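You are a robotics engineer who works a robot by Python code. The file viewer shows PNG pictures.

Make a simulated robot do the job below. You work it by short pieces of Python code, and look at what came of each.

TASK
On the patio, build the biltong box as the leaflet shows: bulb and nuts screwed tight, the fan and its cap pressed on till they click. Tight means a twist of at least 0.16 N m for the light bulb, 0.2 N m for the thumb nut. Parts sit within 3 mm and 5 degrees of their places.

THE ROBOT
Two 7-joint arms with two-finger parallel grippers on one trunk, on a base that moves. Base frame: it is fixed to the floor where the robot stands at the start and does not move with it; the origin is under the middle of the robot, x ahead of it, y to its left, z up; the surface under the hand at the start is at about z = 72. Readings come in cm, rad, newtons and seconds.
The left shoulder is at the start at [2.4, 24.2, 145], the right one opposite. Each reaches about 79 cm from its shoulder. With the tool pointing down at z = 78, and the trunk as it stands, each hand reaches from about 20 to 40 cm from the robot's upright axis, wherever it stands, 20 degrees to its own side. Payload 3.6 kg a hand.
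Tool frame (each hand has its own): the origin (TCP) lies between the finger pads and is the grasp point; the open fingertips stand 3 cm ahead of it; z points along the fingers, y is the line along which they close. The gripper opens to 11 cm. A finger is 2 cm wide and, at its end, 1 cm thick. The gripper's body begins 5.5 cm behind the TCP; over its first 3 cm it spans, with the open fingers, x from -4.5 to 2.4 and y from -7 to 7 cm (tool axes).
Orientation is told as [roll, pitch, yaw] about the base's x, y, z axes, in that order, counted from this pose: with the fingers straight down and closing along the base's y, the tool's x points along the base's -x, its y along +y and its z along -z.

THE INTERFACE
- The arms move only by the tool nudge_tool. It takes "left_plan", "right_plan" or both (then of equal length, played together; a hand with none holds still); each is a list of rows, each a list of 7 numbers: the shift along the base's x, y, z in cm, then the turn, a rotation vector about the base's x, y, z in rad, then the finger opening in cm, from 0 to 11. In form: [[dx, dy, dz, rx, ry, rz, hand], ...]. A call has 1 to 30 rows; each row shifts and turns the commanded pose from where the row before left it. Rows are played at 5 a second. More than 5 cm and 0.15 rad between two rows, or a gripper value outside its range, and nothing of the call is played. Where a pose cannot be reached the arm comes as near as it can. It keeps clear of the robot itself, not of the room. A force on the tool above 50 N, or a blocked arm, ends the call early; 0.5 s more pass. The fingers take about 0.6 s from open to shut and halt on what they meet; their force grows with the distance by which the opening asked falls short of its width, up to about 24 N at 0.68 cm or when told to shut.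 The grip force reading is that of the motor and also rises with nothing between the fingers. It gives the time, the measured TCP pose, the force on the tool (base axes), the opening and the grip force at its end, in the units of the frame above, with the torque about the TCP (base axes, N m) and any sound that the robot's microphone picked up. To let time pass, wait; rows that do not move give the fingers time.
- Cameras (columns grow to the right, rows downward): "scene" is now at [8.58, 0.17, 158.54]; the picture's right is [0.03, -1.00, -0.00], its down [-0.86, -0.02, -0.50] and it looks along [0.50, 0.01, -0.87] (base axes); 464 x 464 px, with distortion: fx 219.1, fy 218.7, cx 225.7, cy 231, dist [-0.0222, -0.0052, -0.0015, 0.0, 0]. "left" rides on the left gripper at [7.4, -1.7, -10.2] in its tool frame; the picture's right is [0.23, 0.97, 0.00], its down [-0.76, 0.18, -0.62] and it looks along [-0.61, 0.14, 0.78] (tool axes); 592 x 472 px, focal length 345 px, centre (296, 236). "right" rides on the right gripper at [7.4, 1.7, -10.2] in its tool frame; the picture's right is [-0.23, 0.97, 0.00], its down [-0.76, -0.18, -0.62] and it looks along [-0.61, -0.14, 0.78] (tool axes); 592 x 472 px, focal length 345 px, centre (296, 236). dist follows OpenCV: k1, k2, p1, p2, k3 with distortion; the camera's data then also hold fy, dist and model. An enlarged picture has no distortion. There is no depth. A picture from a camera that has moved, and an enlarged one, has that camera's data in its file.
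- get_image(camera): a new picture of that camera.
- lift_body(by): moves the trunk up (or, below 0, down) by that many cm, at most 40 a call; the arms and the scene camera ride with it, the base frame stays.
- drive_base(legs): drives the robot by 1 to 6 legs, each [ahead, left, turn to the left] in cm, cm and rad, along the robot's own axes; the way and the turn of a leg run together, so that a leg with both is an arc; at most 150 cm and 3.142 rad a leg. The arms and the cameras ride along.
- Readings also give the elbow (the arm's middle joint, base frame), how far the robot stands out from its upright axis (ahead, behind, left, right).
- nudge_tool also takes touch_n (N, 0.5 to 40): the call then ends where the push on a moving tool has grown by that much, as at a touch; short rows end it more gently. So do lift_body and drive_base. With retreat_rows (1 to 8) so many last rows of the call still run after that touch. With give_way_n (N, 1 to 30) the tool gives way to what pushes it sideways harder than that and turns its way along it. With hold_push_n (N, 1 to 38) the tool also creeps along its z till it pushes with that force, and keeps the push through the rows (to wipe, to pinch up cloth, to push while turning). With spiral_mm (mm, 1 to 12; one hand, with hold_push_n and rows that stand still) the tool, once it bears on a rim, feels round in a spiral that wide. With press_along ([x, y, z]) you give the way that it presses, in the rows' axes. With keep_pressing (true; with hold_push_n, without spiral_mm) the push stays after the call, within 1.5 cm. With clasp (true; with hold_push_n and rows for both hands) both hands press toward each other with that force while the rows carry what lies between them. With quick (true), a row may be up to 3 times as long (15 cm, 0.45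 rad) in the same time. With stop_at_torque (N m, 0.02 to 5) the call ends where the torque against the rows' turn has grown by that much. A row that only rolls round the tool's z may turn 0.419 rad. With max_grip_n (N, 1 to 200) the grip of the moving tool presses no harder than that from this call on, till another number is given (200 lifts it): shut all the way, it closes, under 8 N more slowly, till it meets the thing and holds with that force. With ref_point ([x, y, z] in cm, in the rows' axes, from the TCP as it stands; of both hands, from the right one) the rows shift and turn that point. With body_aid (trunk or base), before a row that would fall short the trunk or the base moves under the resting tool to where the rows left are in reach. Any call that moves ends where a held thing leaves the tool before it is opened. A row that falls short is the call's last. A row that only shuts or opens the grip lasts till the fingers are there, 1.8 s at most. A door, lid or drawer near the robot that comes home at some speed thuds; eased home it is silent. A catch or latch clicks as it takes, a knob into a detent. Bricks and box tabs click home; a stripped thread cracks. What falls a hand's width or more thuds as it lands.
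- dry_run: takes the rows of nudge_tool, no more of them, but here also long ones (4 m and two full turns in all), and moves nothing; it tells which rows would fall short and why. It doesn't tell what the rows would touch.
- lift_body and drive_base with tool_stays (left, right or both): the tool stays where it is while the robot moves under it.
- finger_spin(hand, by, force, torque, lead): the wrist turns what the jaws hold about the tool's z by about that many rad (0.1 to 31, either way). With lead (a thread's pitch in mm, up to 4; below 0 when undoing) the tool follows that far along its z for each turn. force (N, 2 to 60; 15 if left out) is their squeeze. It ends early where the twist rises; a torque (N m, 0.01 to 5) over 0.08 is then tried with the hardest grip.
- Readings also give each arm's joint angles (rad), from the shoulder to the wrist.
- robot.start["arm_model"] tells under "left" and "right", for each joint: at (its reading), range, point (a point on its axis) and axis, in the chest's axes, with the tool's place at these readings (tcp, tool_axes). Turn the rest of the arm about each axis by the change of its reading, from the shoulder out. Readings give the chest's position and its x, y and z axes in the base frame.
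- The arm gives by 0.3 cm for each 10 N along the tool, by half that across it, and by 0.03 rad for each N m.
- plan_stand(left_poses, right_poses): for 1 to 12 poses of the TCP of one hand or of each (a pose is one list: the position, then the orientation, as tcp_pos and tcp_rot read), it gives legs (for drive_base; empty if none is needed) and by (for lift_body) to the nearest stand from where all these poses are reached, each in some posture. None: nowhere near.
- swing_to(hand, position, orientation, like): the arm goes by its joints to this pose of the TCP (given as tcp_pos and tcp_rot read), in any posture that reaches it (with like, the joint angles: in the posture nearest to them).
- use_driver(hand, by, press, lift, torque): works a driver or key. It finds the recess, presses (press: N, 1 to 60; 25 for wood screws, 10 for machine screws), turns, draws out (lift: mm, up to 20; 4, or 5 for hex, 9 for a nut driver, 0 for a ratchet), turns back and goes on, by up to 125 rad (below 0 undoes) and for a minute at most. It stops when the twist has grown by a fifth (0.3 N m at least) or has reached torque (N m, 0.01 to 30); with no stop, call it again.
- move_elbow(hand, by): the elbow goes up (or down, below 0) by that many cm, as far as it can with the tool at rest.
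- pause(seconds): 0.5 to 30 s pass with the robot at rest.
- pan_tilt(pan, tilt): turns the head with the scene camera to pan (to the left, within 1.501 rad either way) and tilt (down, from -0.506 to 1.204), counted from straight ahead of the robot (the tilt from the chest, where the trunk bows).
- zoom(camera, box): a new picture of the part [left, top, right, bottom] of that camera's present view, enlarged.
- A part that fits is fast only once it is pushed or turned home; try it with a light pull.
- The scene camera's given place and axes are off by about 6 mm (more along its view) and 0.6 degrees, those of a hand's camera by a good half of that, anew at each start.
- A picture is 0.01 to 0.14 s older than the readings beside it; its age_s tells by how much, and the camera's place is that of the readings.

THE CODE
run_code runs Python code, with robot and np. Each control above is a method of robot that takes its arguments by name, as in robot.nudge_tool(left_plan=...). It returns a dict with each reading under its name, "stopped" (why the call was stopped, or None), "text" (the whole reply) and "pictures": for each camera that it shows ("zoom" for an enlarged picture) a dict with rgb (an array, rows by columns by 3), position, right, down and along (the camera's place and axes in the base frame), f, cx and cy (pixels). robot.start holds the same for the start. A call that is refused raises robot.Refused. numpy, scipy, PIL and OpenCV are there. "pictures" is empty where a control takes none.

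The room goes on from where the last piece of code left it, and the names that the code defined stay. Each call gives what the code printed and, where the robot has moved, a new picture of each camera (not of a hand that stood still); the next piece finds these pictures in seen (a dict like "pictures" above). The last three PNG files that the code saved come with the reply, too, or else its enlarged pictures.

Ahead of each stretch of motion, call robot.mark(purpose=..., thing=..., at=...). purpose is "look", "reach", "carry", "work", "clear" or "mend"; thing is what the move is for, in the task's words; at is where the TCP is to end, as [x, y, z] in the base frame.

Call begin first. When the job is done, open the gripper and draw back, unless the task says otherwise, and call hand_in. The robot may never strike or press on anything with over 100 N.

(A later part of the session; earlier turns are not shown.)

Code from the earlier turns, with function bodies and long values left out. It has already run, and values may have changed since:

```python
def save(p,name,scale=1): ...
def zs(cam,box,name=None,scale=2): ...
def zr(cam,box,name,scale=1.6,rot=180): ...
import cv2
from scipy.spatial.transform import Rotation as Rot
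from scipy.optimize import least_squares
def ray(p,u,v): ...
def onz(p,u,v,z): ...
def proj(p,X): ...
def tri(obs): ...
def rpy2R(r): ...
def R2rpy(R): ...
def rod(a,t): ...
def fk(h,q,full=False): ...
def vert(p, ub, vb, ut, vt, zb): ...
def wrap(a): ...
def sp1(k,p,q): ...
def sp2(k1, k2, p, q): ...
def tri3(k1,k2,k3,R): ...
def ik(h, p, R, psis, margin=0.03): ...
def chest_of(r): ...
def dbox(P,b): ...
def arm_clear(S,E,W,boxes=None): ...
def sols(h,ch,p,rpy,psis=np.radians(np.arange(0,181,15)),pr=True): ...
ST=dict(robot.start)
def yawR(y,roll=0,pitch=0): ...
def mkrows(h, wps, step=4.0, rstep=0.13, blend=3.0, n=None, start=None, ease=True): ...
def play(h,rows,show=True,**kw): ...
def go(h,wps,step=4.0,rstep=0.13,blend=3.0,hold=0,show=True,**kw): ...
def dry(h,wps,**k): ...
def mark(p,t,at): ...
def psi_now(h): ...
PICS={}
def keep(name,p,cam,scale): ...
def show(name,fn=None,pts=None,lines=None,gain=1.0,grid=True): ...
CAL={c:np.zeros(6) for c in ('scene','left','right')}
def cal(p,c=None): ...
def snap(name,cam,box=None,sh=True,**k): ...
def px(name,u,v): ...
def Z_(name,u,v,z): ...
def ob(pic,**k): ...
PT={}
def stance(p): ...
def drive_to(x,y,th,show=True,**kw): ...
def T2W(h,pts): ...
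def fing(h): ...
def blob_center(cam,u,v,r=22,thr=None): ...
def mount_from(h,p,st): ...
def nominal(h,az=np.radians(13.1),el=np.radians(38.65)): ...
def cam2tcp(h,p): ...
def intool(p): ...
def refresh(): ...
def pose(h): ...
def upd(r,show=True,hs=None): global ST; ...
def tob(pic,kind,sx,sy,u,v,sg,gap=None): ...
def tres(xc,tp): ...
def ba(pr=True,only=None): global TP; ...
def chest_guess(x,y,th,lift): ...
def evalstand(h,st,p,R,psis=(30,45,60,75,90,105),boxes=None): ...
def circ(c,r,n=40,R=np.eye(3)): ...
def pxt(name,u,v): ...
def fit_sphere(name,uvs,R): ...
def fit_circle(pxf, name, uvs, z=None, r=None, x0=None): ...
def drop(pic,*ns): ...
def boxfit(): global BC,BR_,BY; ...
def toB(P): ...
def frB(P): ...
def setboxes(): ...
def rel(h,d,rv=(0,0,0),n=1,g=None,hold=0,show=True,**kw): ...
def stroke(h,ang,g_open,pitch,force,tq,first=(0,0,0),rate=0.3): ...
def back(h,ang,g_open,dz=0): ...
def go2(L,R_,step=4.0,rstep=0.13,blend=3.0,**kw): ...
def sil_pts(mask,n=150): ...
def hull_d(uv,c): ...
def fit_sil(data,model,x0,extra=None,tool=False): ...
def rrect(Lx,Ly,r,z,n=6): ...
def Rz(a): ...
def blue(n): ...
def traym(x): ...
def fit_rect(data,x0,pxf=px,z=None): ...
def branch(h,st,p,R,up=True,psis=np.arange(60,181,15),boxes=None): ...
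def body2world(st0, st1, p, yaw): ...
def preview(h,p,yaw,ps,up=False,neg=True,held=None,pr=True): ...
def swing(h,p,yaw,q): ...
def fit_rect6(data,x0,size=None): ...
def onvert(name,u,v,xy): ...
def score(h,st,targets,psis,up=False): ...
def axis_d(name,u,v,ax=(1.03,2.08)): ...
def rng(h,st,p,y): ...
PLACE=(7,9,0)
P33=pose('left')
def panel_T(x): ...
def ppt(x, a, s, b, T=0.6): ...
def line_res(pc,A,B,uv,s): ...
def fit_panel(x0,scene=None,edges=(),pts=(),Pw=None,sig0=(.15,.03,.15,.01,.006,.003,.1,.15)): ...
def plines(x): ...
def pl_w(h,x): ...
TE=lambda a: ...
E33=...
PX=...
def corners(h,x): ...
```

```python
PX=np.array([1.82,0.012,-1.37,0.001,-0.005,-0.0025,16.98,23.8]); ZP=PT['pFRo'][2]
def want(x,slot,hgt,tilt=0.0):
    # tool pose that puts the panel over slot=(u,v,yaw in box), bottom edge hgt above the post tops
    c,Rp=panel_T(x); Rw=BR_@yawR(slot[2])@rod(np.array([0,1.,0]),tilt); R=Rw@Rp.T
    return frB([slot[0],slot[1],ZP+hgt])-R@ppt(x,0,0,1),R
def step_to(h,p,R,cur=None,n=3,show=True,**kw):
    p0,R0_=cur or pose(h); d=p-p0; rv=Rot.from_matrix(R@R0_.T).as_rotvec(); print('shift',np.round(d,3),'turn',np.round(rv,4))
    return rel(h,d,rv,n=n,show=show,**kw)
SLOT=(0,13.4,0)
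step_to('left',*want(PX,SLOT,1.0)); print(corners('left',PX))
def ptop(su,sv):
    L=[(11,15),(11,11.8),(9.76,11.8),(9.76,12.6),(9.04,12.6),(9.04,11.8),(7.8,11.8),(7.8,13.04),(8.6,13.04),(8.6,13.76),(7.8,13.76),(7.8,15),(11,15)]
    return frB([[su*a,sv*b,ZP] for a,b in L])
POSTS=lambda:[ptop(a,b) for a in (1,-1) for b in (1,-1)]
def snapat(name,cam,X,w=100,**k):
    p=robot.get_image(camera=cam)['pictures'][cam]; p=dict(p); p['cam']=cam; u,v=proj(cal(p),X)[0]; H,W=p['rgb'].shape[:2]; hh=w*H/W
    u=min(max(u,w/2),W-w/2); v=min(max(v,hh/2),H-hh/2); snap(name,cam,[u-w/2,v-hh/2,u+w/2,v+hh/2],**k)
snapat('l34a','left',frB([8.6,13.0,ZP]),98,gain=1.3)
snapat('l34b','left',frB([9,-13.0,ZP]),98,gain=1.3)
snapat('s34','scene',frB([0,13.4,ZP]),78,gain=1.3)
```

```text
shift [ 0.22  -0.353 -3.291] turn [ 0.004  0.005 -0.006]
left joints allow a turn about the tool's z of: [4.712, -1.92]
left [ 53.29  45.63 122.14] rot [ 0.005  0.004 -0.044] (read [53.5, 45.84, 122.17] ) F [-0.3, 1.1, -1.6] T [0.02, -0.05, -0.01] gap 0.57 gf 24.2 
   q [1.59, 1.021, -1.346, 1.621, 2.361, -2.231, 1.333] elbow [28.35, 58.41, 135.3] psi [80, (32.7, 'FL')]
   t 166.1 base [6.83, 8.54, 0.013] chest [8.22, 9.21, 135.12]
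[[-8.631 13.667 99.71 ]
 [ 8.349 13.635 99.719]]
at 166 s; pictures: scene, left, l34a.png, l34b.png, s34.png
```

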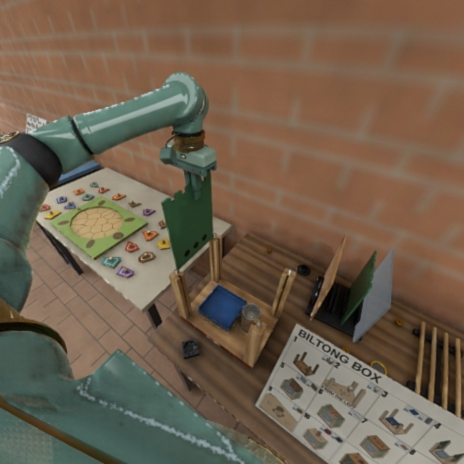

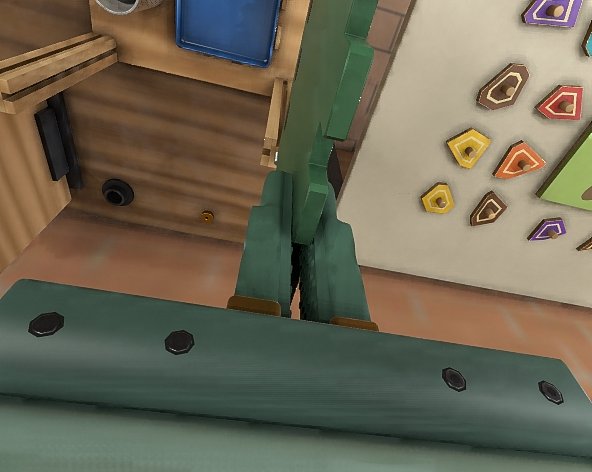

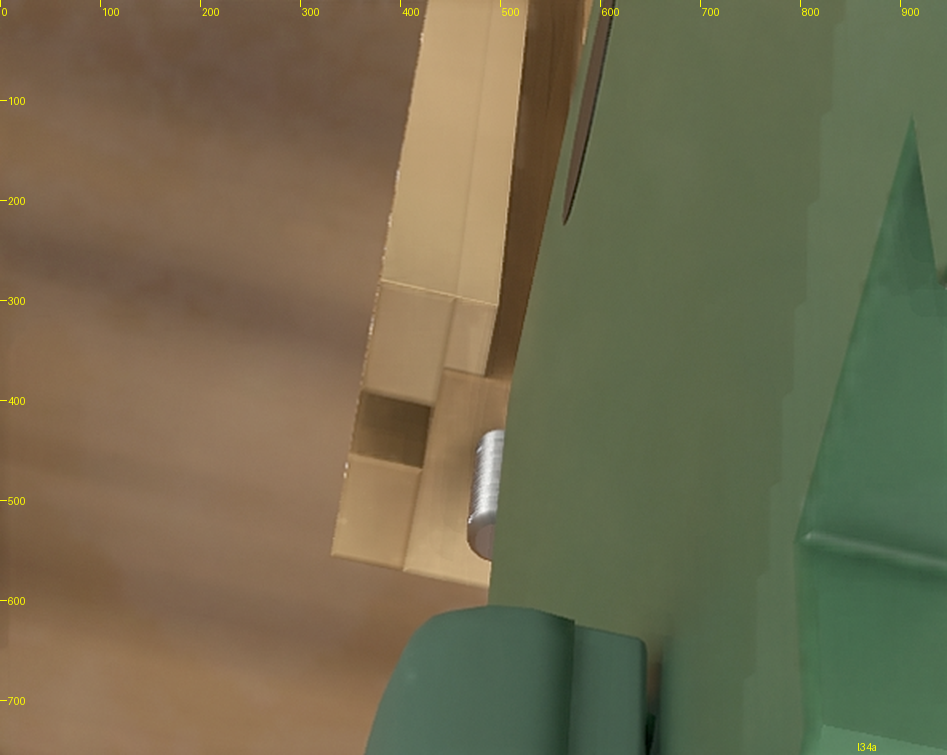

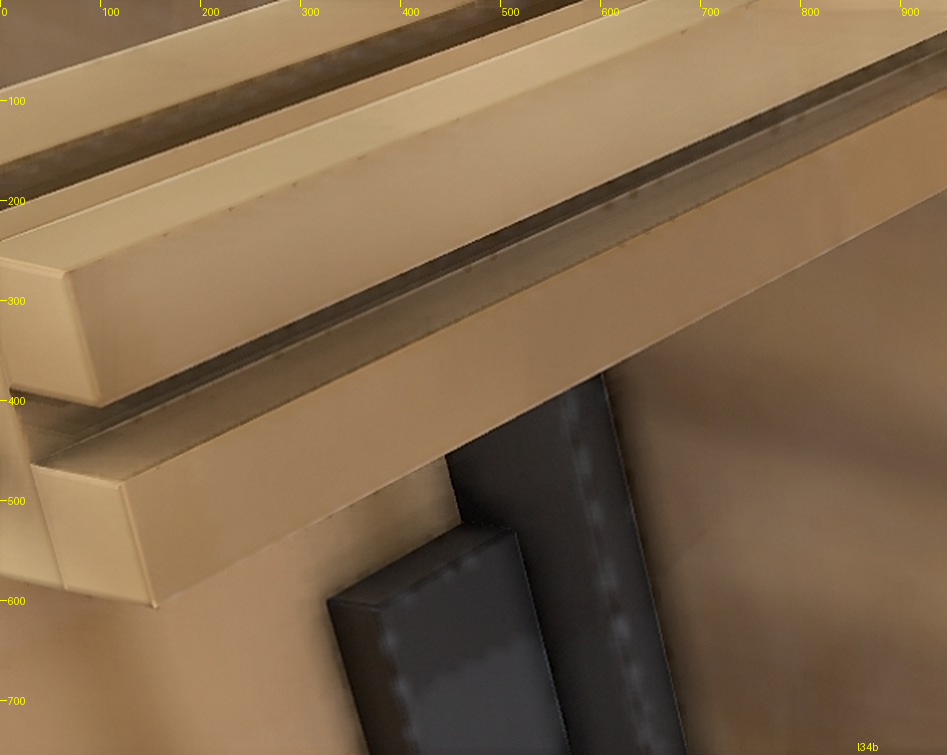

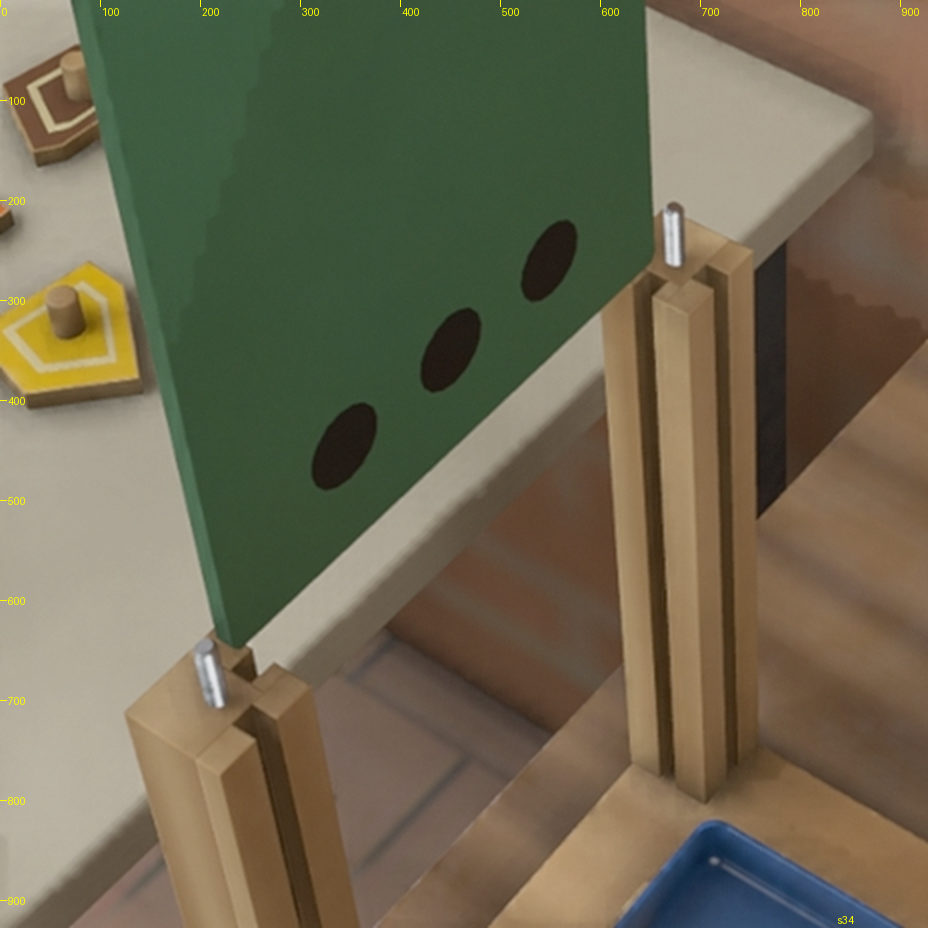

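```python
def solve(h,x0,hand=(),scene=(),spanel=(),edges=(),other=(),opanel=(),sig0=(.04,.03,.04,.003,.004,.003,.03,.1)):
    # hand/scene: (pic,(u,v[,z]) in box,pixel); spanel: (pic,panel key,pixel)
    x0=np.array(x0,float); p0,R0_=pose(h)
    def bp(k): return frB([k[0],k[1],k[2] if len(k)>2 else ZP])
    def unpack(z): return z[:8],p0+z[8:11],Rot.from_rotvec(z[11:14]).as_matrix()@R0_
    def f(z):
        x,p,R=unpack(z); r=[(x-x0)/np.array(sig0),z[8:11]/0.1,z[11:14]/0.002,z[14:17]/0.15,z[17:20]/0.002,z[20:23]/0.12,z[23:26]/0.002]
        for n,k,uv in hand: r.append(((proj(cal(intool(PICS[n])),R.T@(bp(k)-p))[0]+.5)*PICS[n]['scale']-.5-uv)/2.0)
        for lst,pl,o in ((scene,spanel,14),(other,opanel,20)):
            for n,k,uv in lst: r.append(((proj(cal(PICS[n],CAL[PICS[n]['cam']]+z[o:o+6]),bp(k))[0]+.5)*PICS[n]['scale']-.5-uv)/1.5)
            for n,k,uv in pl: r.append(((proj(cal(PICS[n],CAL[PICS[n]['cam']]+z[o:o+6]),p+R@ppt(x,*k))[0]+.5)*PICS[n]['scale']-.5-uv)/1.5)
        for n,k1,k2,uvs in edges:
            pc=cal(intool(PICS[n])); r.append(np.array([line_res(pc,ppt(x,*k1),ppt(x,*k2),uv,PICS[n]['scale']) for uv in uvs])/1.5)
        return np.concatenate(r)
    s=least_squares(f,np.r_[x0,np.zeros(18)],x_scale='jac',loss='soft_l1',f_scale=2); C=np.linalg.inv(s.jac.T@s.jac)
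    def out(z):
        x,p,R=unpack(z); return toB(np.array([p+R@ppt(x,a,0,1) for a in (1,-1)])).ravel()
    J=np.array([(out(s.x+1e-5*e)-out(s.x))/1e-5 for e in np.eye(26)]).T
    print('corners',np.round(out(s.x).reshape(2,3)-[0,0,ZP],3).tolist(),'sd',np.round(np.sqrt(np.diag(J@C@J.T)),3))
    print('panel',np.round(s.x[:8],4),'tool corr',np.round(s.x[8:14],4),'worst',np.round(np.abs(s.fun).max(),1),int(np.argmax(np.abs(s.fun))),'rms',np.round(np.sqrt(np.mean(s.fun**2)),2))
    x,p,R=unpack(s.x); return x,(p,R)
def L_(n,*a): return [(n,k,np.array(uv,float)) for k,uv in zip(a[::2],a[1::2])]
EB=E33[:3]
hand=L_('l34a',(7.8,11.8),(381,279),(7.8,13.04),(498,305),(8.6,13.04),(486,376),(9.04,11.8),(360,390),(9.04,12.6),(432,405),(9.76,12.6),(422,468),(9.76,11.8),(348,454),(11,11.8),(331,555))+L_('l34b',(7.8,-11.8),(66,274),(9.04,-11.8),(102,405),(9.76,-11.8),(121,483),(9.76,-12.6),(32,464),(11,-11.8),(156,607))
scn=L_('s34',(-11,15),(124,714),(-11,11.8),(220,774),(-9.76,11.8),(256,738),(-9.04,11.8),(275,719),(-7.8,11.8),(312,686),(-7.8,13.04),(274,663),(7.8,11.8),(686,313),(7.8,13.04),(653,293),(11,11.8),(753,251))
sp=L_('s34',(1,-1,1),(240,648),(1,1,1),(217,637),(-1,-1,1),(654,260))
x,cur=solve('left',PX,hand,scn,sp,EB+[('l34a',(1,-1,1),(-1,-1,1),[(590,20),(555,205),(519,350)]),('l34a',(-1,-1,0),(-1,-1,1),[(505,420),(488,600)])])
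```

```text
corners [[-8.611, 13.598, 1.133], [8.331, 13.588, 1.078]] sd [0.042 0.024 0.07  0.046 0.011 0.069]
panel [ 1.79   0.01  -1.383  0.001 -0.003 -0.004 16.942 23.715] tool corr [ 0.058 -0.026  0.069 -0.001  0.002  0.   ] worst 4.3 85 rms 0.92
at 166 s; pictures: none, as the robot has not moved
```

```python
PX=x
step_to('left',*want(PX,SLOT,0.4),cur=cur,n=2); print(corners('left',PX))
snapat('l35a','left',frB([8.6,13.0,ZP]),98,gain=1.3)
snapat('s35','scene',frB([0,13.4,ZP]),78,gain=1.3)
```

```text
shift [ 0.062 -0.135 -0.699] turn [-0.003 -0.003  0.001]
left joints allow a turn about the tool's z of: [4.712, -1.92]
left [ 53.41  45.44 121.35] rot [-0.002 -0.003 -0.045] (read [53.39, 45.53, 121.48] ) F [-1.2, 0.4, -1.6] T [-0.01, -0.05, 0.03] gap 0.57 gf 24.1 
   q [1.566, 1.026, -1.335, 1.632, 2.334, -2.199, 1.318] elbow [28.0, 58.68, 134.71] psi [80, (32.3, 'FL')]
   t 167.0 base [6.83, 8.54, 0.013] chest [8.23, 9.2, 135.12]
[[-8.346 13.318 98.961]
 [ 8.596 13.294 99.056]]
at 167 s; pictures: scene, left, l35a.png, s35.png
```

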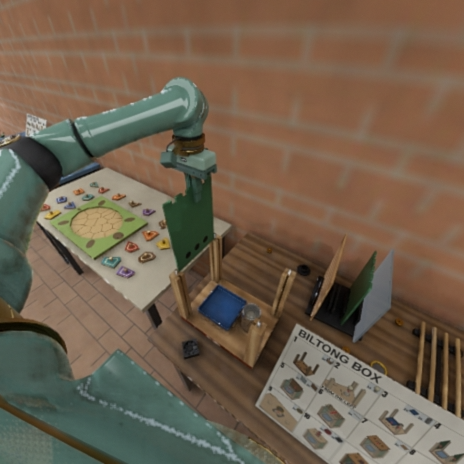

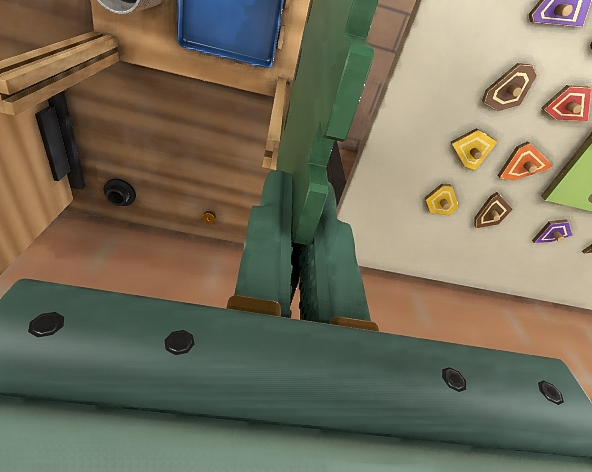

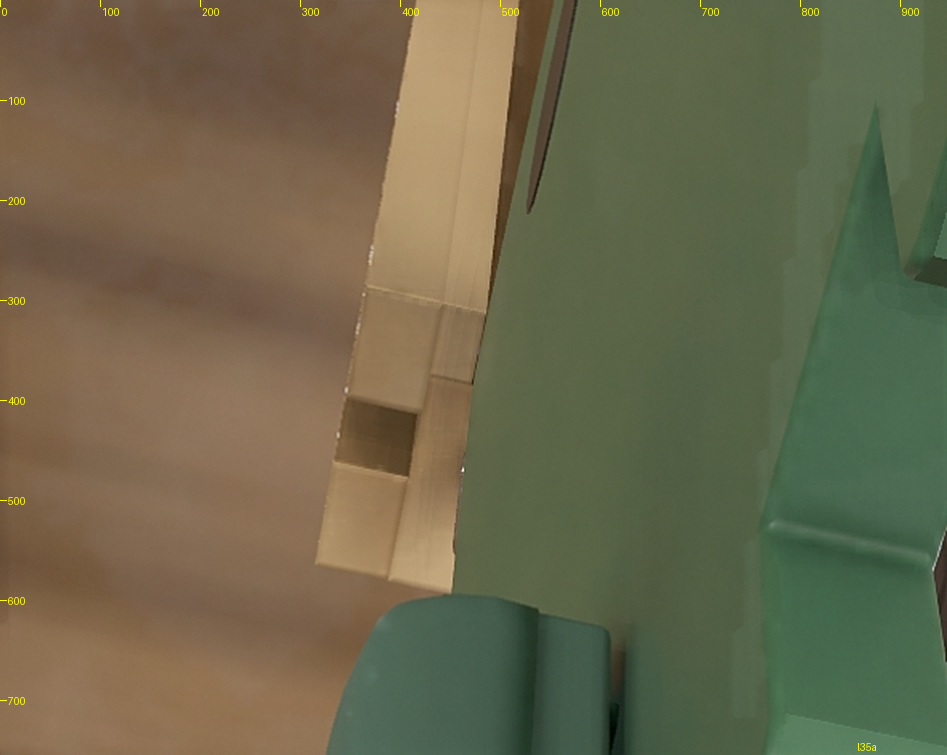

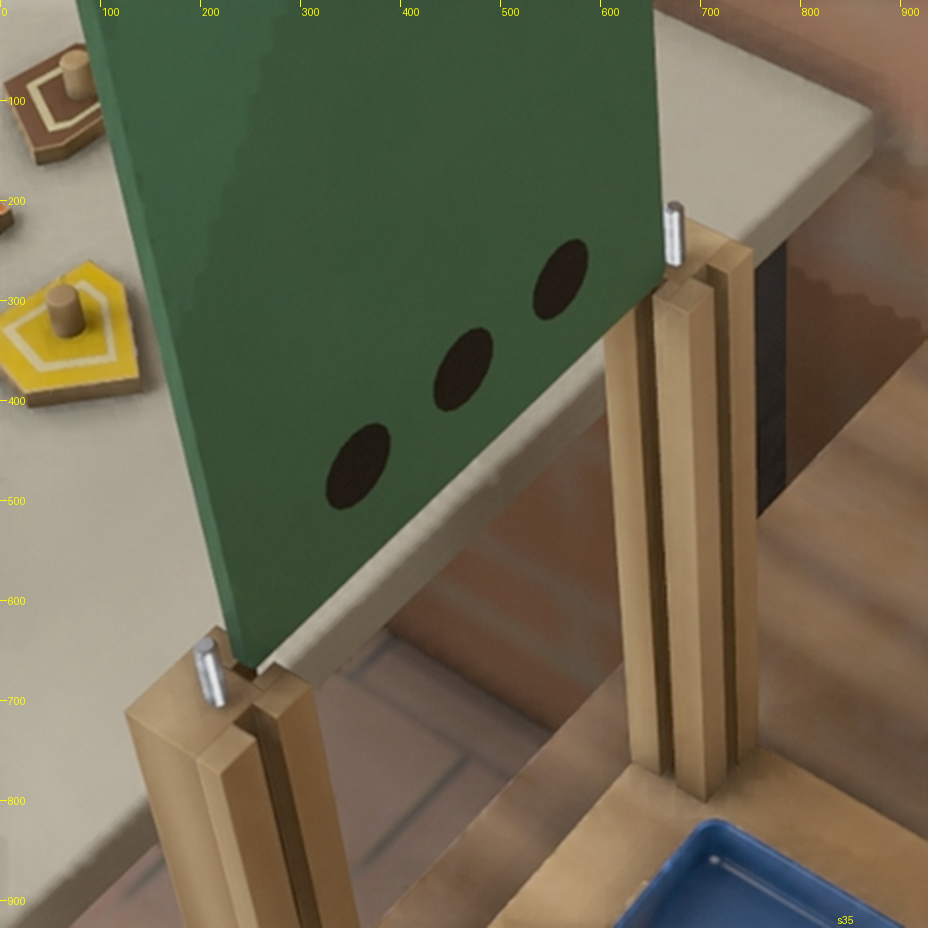

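```python
hand=L_('l35a',(7.8,11.8),(367,286),(7.8,13.04),(485,312),(8.6,13.04),(472,384),(9.04,11.8),(345,397),(9.04,12.6),(418,413),(9.76,12.6),(409,477),(9.76,11.8),(334,462),(11,11.8),(316,563))
scn=[('s35',k,uv-[0,0.7]) for n,k,uv in scn]
sp=L_('s35',(1,-1,1),(256,669),(1,1,1),(233,658),(-1,-1,1),(665,276))
x,cur=solve('left',PX,hand,scn,sp,EB+[('l35a',(1,-1,1),(-1,-1,1),[(555,5),(518,190),(490,300)]),('l35a',(-1,-1,0),(-1,-1,1),[(468,420),(452,590)])])
```

```text
corners [[-8.443, 13.38, 0.292], [8.476, 13.341, 0.323]] sd [0.045 0.036 0.072 0.046 0.01  0.066]
panel [ 1.774  0.007 -1.389  0.001 -0.001 -0.004 16.92  23.679] tool corr [-0.037  0.05   0.033  0.001  0.002 -0.001] worst 3.2 75 rms 0.8
at 167 s; pictures: none, as the robot has not moved
```

```python
PX=x
mark('carry','side panel',want(PX,SLOT,-24)[0])
r=play('left',[[0,0.04,-0.1,0,0,0,0]]+[[0,0,-0.15,0,0,0,0]]*3+[[0,0,-0.3,0,0,0,0]]*4,touch_n=2); print(corners('left',PX))
```

```text
left joints allow a turn about the tool's z of: [4.712, -1.92]
left [ 53.49  45.46 119.63] rot [ 0.     0.001 -0.041] (read [53.51, 45.5, 119.53] ) F [-0.1, 0.6, -2.1] T [0.03, -0.03, 0.0] gap 0.57 gf 23.8 
   q [1.518, 1.026, -1.33, 1.635, 2.281, -2.154, 1.292] elbow [28.15, 58.7, 133.61] psi [81, (31.1, 'FL')]
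   t 169.1 base [6.83, 8.54, 0.013] chest [8.23, 9.25, 135.09]
[[-8.351 13.351 97.332]
 [ 8.569 13.402 97.342]]
at 169 s; pictures: scene, left
```

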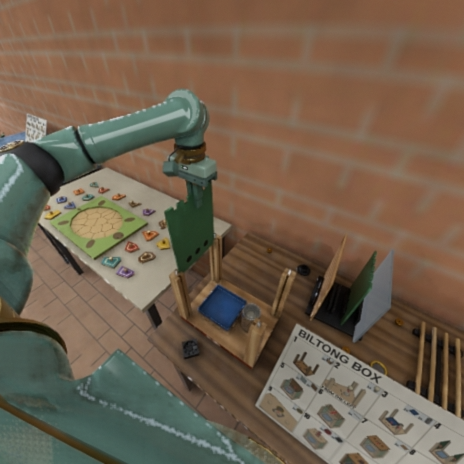

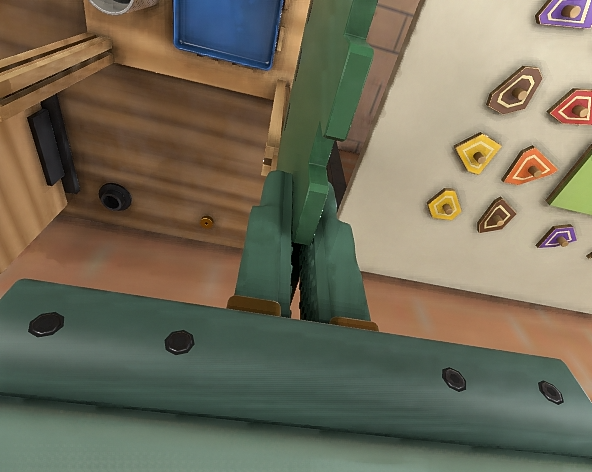

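```python
snapat('s36','scene',frB([0,13.4,ZP]),78,gain=1.3)
r=play('left',[[-0.003,0,-1.0,0,0,0,0]]*11,touch_n=4); print(corners('left',PX))
```

```text
left joints allow a turn about the tool's z of: [4.538, -1.92]
left [ 53.38  45.57 108.64] rot [-0.004  0.004 -0.044] (read [53.5, 45.62, 108.71] ) F [-0.2, -0.1, -1.8] T [-0.02, -0.03, 0.0] gap 0.57 gf 24.2 
   q [1.258, 1.012, -1.309, 1.609, 1.981, -1.862, 1.11] elbow [27.65, 58.68, 129.11] psi [84, (22.5, 'BL')]
   t 173.9 base [6.83, 8.54, 0.013] chest [8.25, 9.24, 135.09]
[[-8.531 13.388 86.373]
 [ 8.389 13.381 86.332]]
at 174 s; pictures: scene, left, s36.png
```

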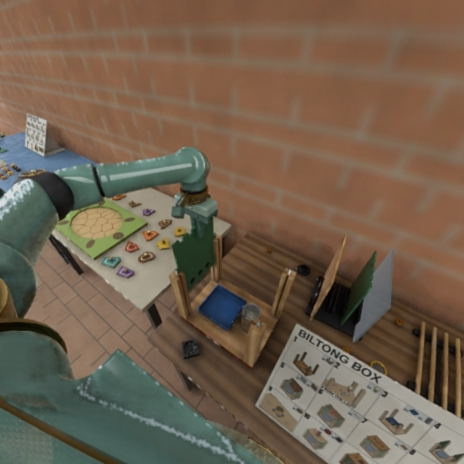

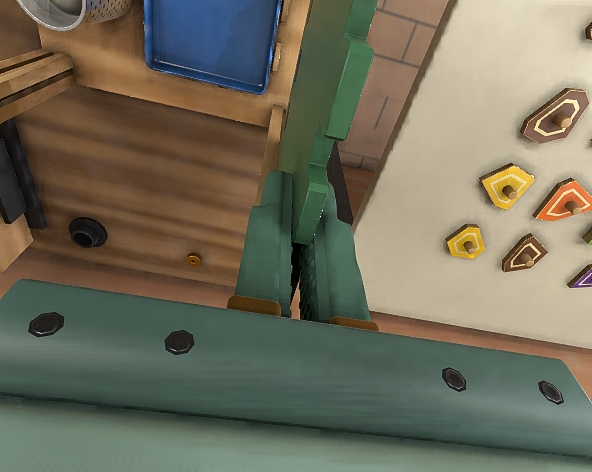

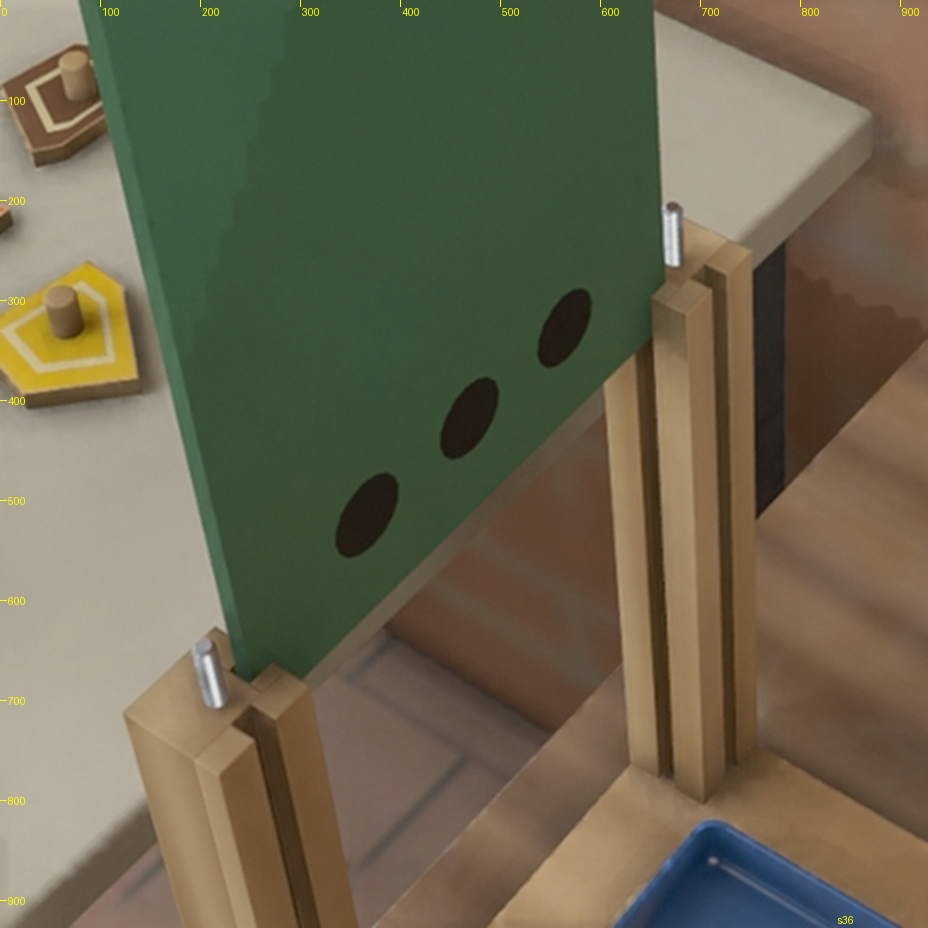

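```python
r=play('left',[[0,-0.004,-1.0,0,0,0,0]]*10+[[0,0,-0.4,0,0,0,0]]*7,touch_n=4); print(corners('left',PX))
```

```text
STOPPED: stopped in row 16 (left hand): the force on the tool changed by as much as was asked; the commanded pose now lies on the row's line, as far along as the tool got
left joints allow a turn about the tool's z of: [3.84, -2.094] | stopped in row 16 (left hand): the force on the tool changed by as much as was asked; the commanded pose now lies on the row's line, as far along as the tool got
left [53.35 45.48 97.25] rot [-0.     0.004 -0.043] (read [53.5, 45.64, 97.2] ) F [1.3, 2.6, -1.5] T [0.01, -0.02, 0.13] gap 0.57 gf 24.6 
   q [1.04, 0.913, -1.314, 1.44, 1.724, -1.581, 0.93] elbow [27.85, 56.52, 124.14] psi [86, (11.5, 'BL')]
   t 179.5 base [6.83, 8.54, 0.013] chest [8.22, 9.23, 135.08]
[[-8.572 13.38  74.992]
 [ 8.347 13.385 74.942]]
at 180 s; pictures: scene, left
```

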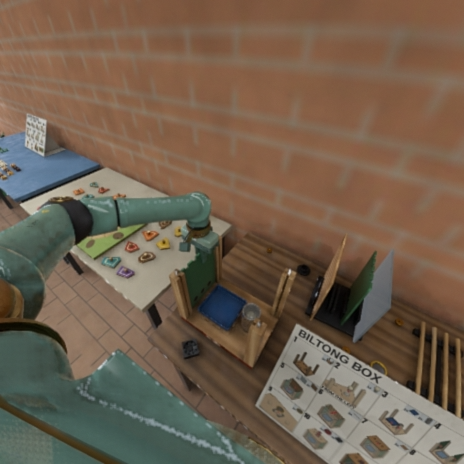

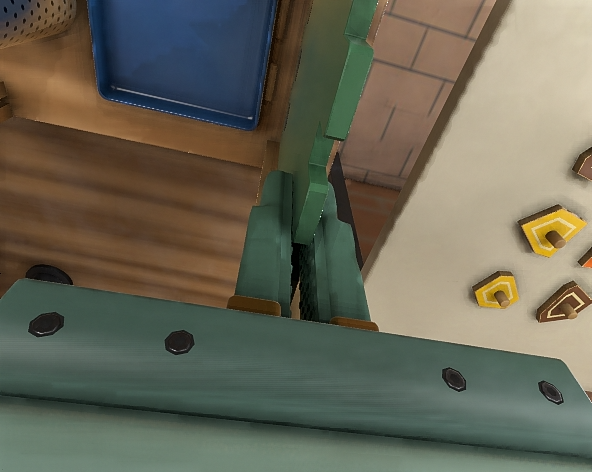

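```python
def fetch(xp,yp,yaw,PICK,name,zg=96.0):
    pp,yy=body2world(ST['robot x, y, heading'],PICK,[xp,yp,106],yaw); p,_=pose('left')
    play('left',[[0,0,0,0,0,0,2.2]]*2,show=False)
    mark('reach',name,[xp,yp,zg])
    go('left',[([p[0],p[1],105],None,2.2),(pp,yy,2.2)],show=False)
    drive_to(*PICK,show=False)
    go('left',[([xp,yp,101.5],yaw,2.2)],step=3)
mark('clear','side panel',[53.4,45.5,105])
fetch(78.8,-3.08,0.008,(10,-9,-0.63),'side panel')
snap('l37','left',[200,0,430,300],gain=1.3)
```

```text
left joints allow a turn about the tool's z of: [4.189, -1.745]
left [ 78.72  -2.89 101.52] rot [-0.001 -0.003  0.009] (read [78.77, -2.82, 101.48] ) F [-0.1, -0.1, 0.2] T [0.02, 0.0, -0.02] gap 2.21 gf 0.1 
   q [1.178, 0.852, -1.279, 1.03, 1.848, -1.662, 1.285] elbow [56.58, 14.83, 126.32] psi [83, (10.8, 'wall')]
   t 186.4 base [10.2, -8.4, -0.616] chest [11.37, -9.1, 135.3]
at 186 s; pictures: scene, right, left, l37.png
```

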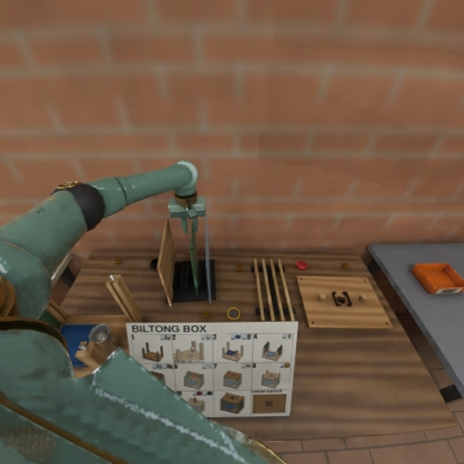

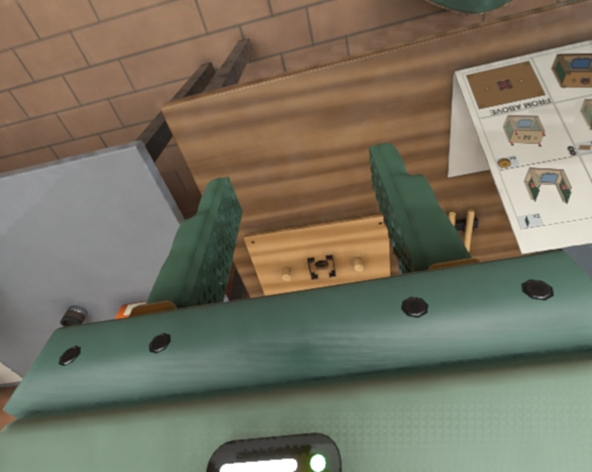

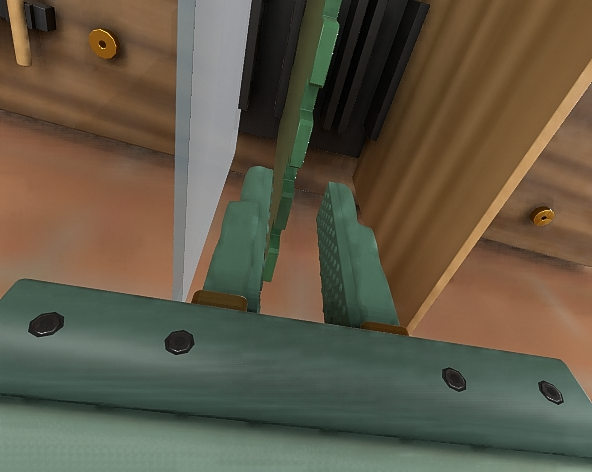

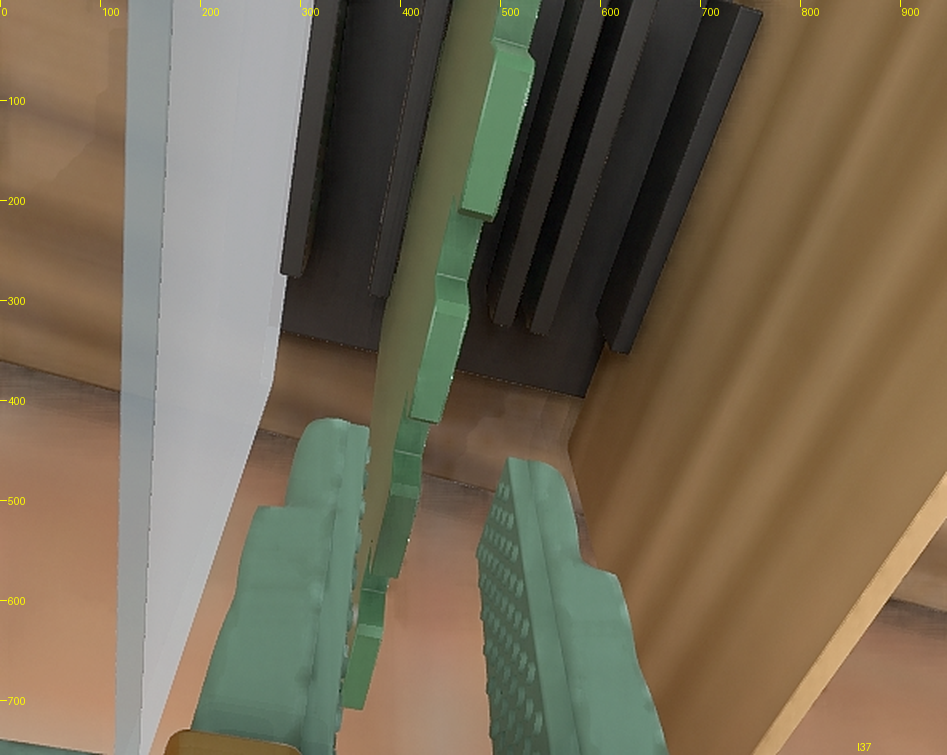

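```python
print([np.round(Z_('l37',*uv,97.25),2) for uv in [(477,210),(425,419),(353,708)]])
go('left',[([78.8,-3.08,95.9],0.008,2.0)],step=2.5,show=False)
play('left',[[0,0,0,0,0,0,1.0],[0,0,0,0,0,0,0],[0,0,0,0,0,0,0]])
PG=pose('left')
PLACE=(7,-6,0); SLOT=(0,-13.4,0); tgt=want(PX,SLOT,3.6)[0]
mark('carry','side panel',want(PX,SLOT,-24)[0])
pp,yy=body2world(ST['robot x, y, heading'],PLACE,tgt,BY); print(pp,yy)
go('left',[([PG[0][0],PG[0][1],101],None,0)],step=2.5,show=False)
W_=[([78.6,-3.08,121.5],0.006,0),(pp,yy,0)]
dry('left',W_)
```

```text
[array([74.48, -3.14, 97.25]), array([78.08, -3.09, 97.25]), array([85.56, -2.98, 97.25])]
left joints allow a turn about the tool's z of: [4.014, -1.92]
left [78.91 -3.29 95.85] rot [0.005 0.002 0.01 ] (read [78.9, -3.2, 95.69] ) F [0.1, 0.6, 0.7] T [0.11, 0.03, 0.02] gap 0.58 gf 24.0 
   q [1.101, 0.742, -1.269, 0.838, 1.773, -1.531, 1.15] elbow [56.26, 12.23, 123.4] psi [84, (10.4, 'rack')]
   t 189.7 base [10.2, -8.41, -0.616] chest [11.34, -9.1, 135.3]
[ 61.455 -14.444 124.667] -0.6560989477652088
12 rows: every row is in reach
at 191 s; pictures: scene, left
```

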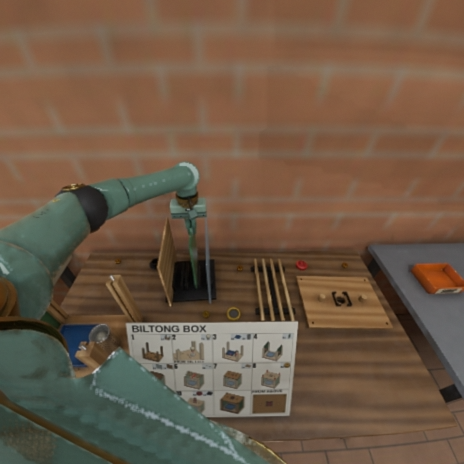

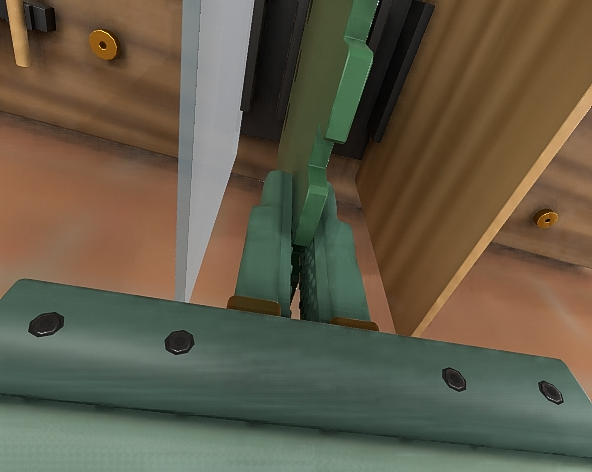

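```python
r=go('left',W_,show=False)
snap('l38b','left',[245,115,335,195],gain=1.3,sh=False); snap('l38c','left',[265,0,385,100],gain=1.3,sh=False)
def shiftmatch(n0,n1,uv,r=22,sr=60):
    s=PICS[n0]['scale']; g=lambda n:cv2.GaussianBlur(cv2.resize(PICS[n]['rgb'].astype(np.float32),None,fx=s,fy=s,interpolation=cv2.INTER_CUBIC),(0,0),1.0)
    a,b=g(n0),g(n1); u,v=int(uv[0]),int(uv[1]); pad=r+sr
    a=cv2.copyMakeBorder(a,pad,pad,pad,pad,cv2.BORDER_REPLICATE); b=cv2.copyMakeBorder(b,pad,pad,pad,pad,cv2.BORDER_REPLICATE); u+=pad; v+=pad
    m=cv2.matchTemplate(b[v-r-sr:v+r+sr+1,u-r-sr:u+r+sr+1],a[v-r:v+r+1,u-r:u+r+1],cv2.TM_CCOEFF_NORMED); _,q,_,l=cv2.minMaxLoc(m)
    return np.array(l)-sr,round(q,2)
print([shiftmatch('l33c','l38c',uv,30) for uv in [(668,394),(828,437),(625,254)]],[shiftmatch('l33b','l38b',uv,30) for uv in [(815,190),(650,456),(662,715),(418,140)]])
r=drive_to(*PLACE,show=False); print(corners('left',PX))
```

```text
[(array([-5, 21]), 0.95), (array([-5, 15]), 0.8), (array([-4, 19]), 0.94)] [(array([-5, 20]), 0.98), (array([-4, 16]), 0.97), (array([-4, 17]), 0.98), (array([60, 60]), 0.37)]
[[ -8.586 -13.186 102.459]
 [  8.333 -13.125 102.413]]
at 196 s; pictures: scene, right, left, 457_zoom.png, 458_zoom.png
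```

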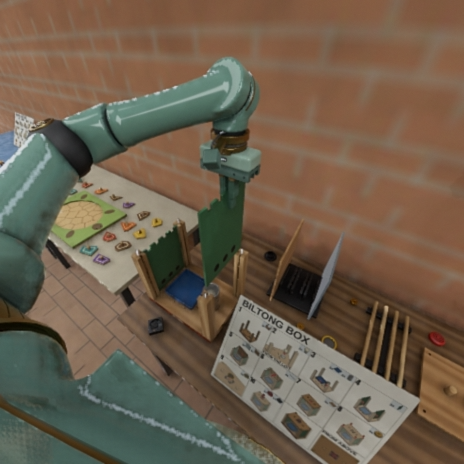

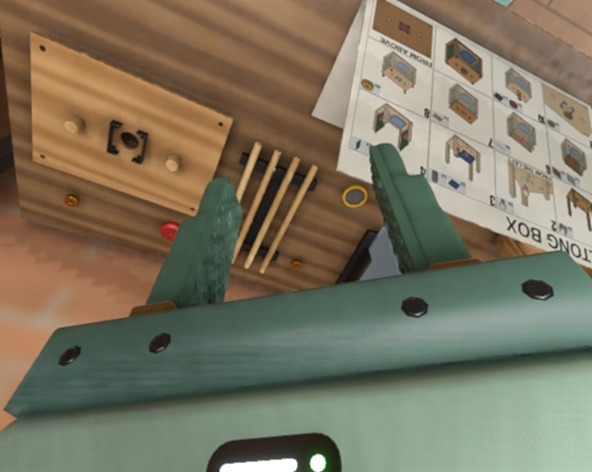

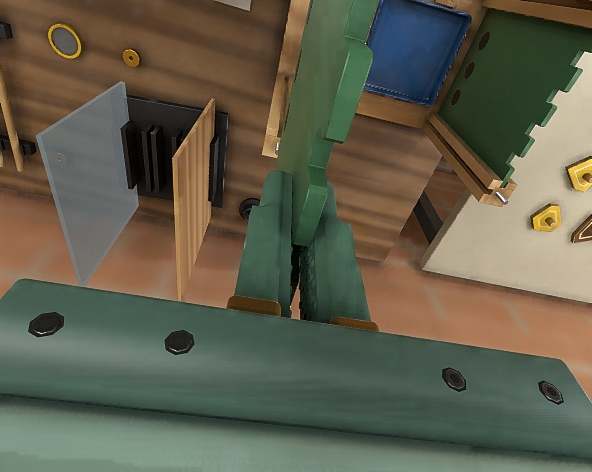

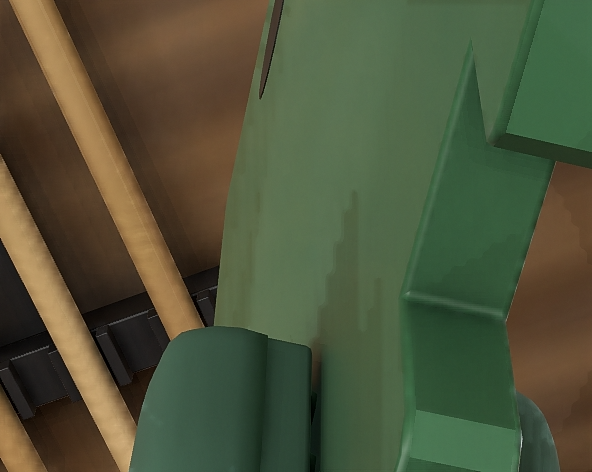

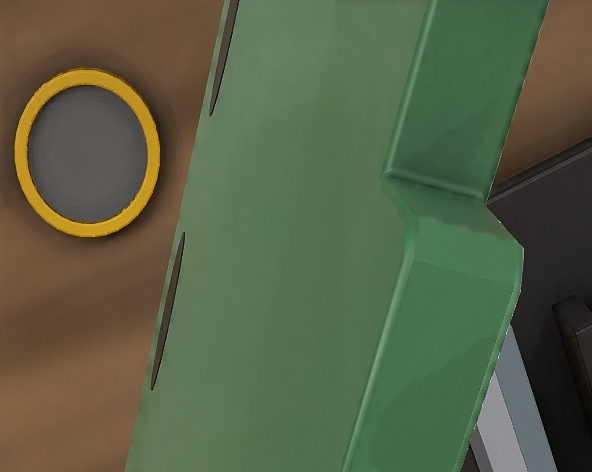

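```python
PX[0]-=0.07
step_to('left',*want(PX,SLOT,0.7)); print(corners('left',PX))
snapat('l39a','left',frB([8.6,-13.8,ZP]),98,gain=1.3)
snapat('l39b','left',frB([9,13.0,ZP]),98,gain=1.3)
snapat('s39','scene',frB([0,-13.4,ZP]),78,gain=1.3)
```

```text
shift [-0.016 -0.302 -2.953] turn [ 0.002 -0.003 -0.004]
left joints allow a turn about the tool's z of: [5.061, -1.92]
left [ 52.17  18.75 121.92] rot [-0.001  0.004 -0.039] (read [52.34, 18.9, 122.03] ) F [-0.4, -0.3, -1.6] T [-0.02, 0.02, 0.0] gap 0.58 gf 24.1 
   q [1.583, 0.843, -1.342, 1.778, 2.388, -2.224, 1.686] elbow [33.15, 39.6, 135.06] psi [81, (29.7, 'FL')]
   t 197.8 base [6.71, -5.82, -0.005] chest [8.44, -5.96, 134.98]
[[ -8.621 -13.446  99.671]
 [  8.299 -13.372  99.613]]
at 198 s; pictures: scene, left, l39a.png, l39b.png, s39.png
```

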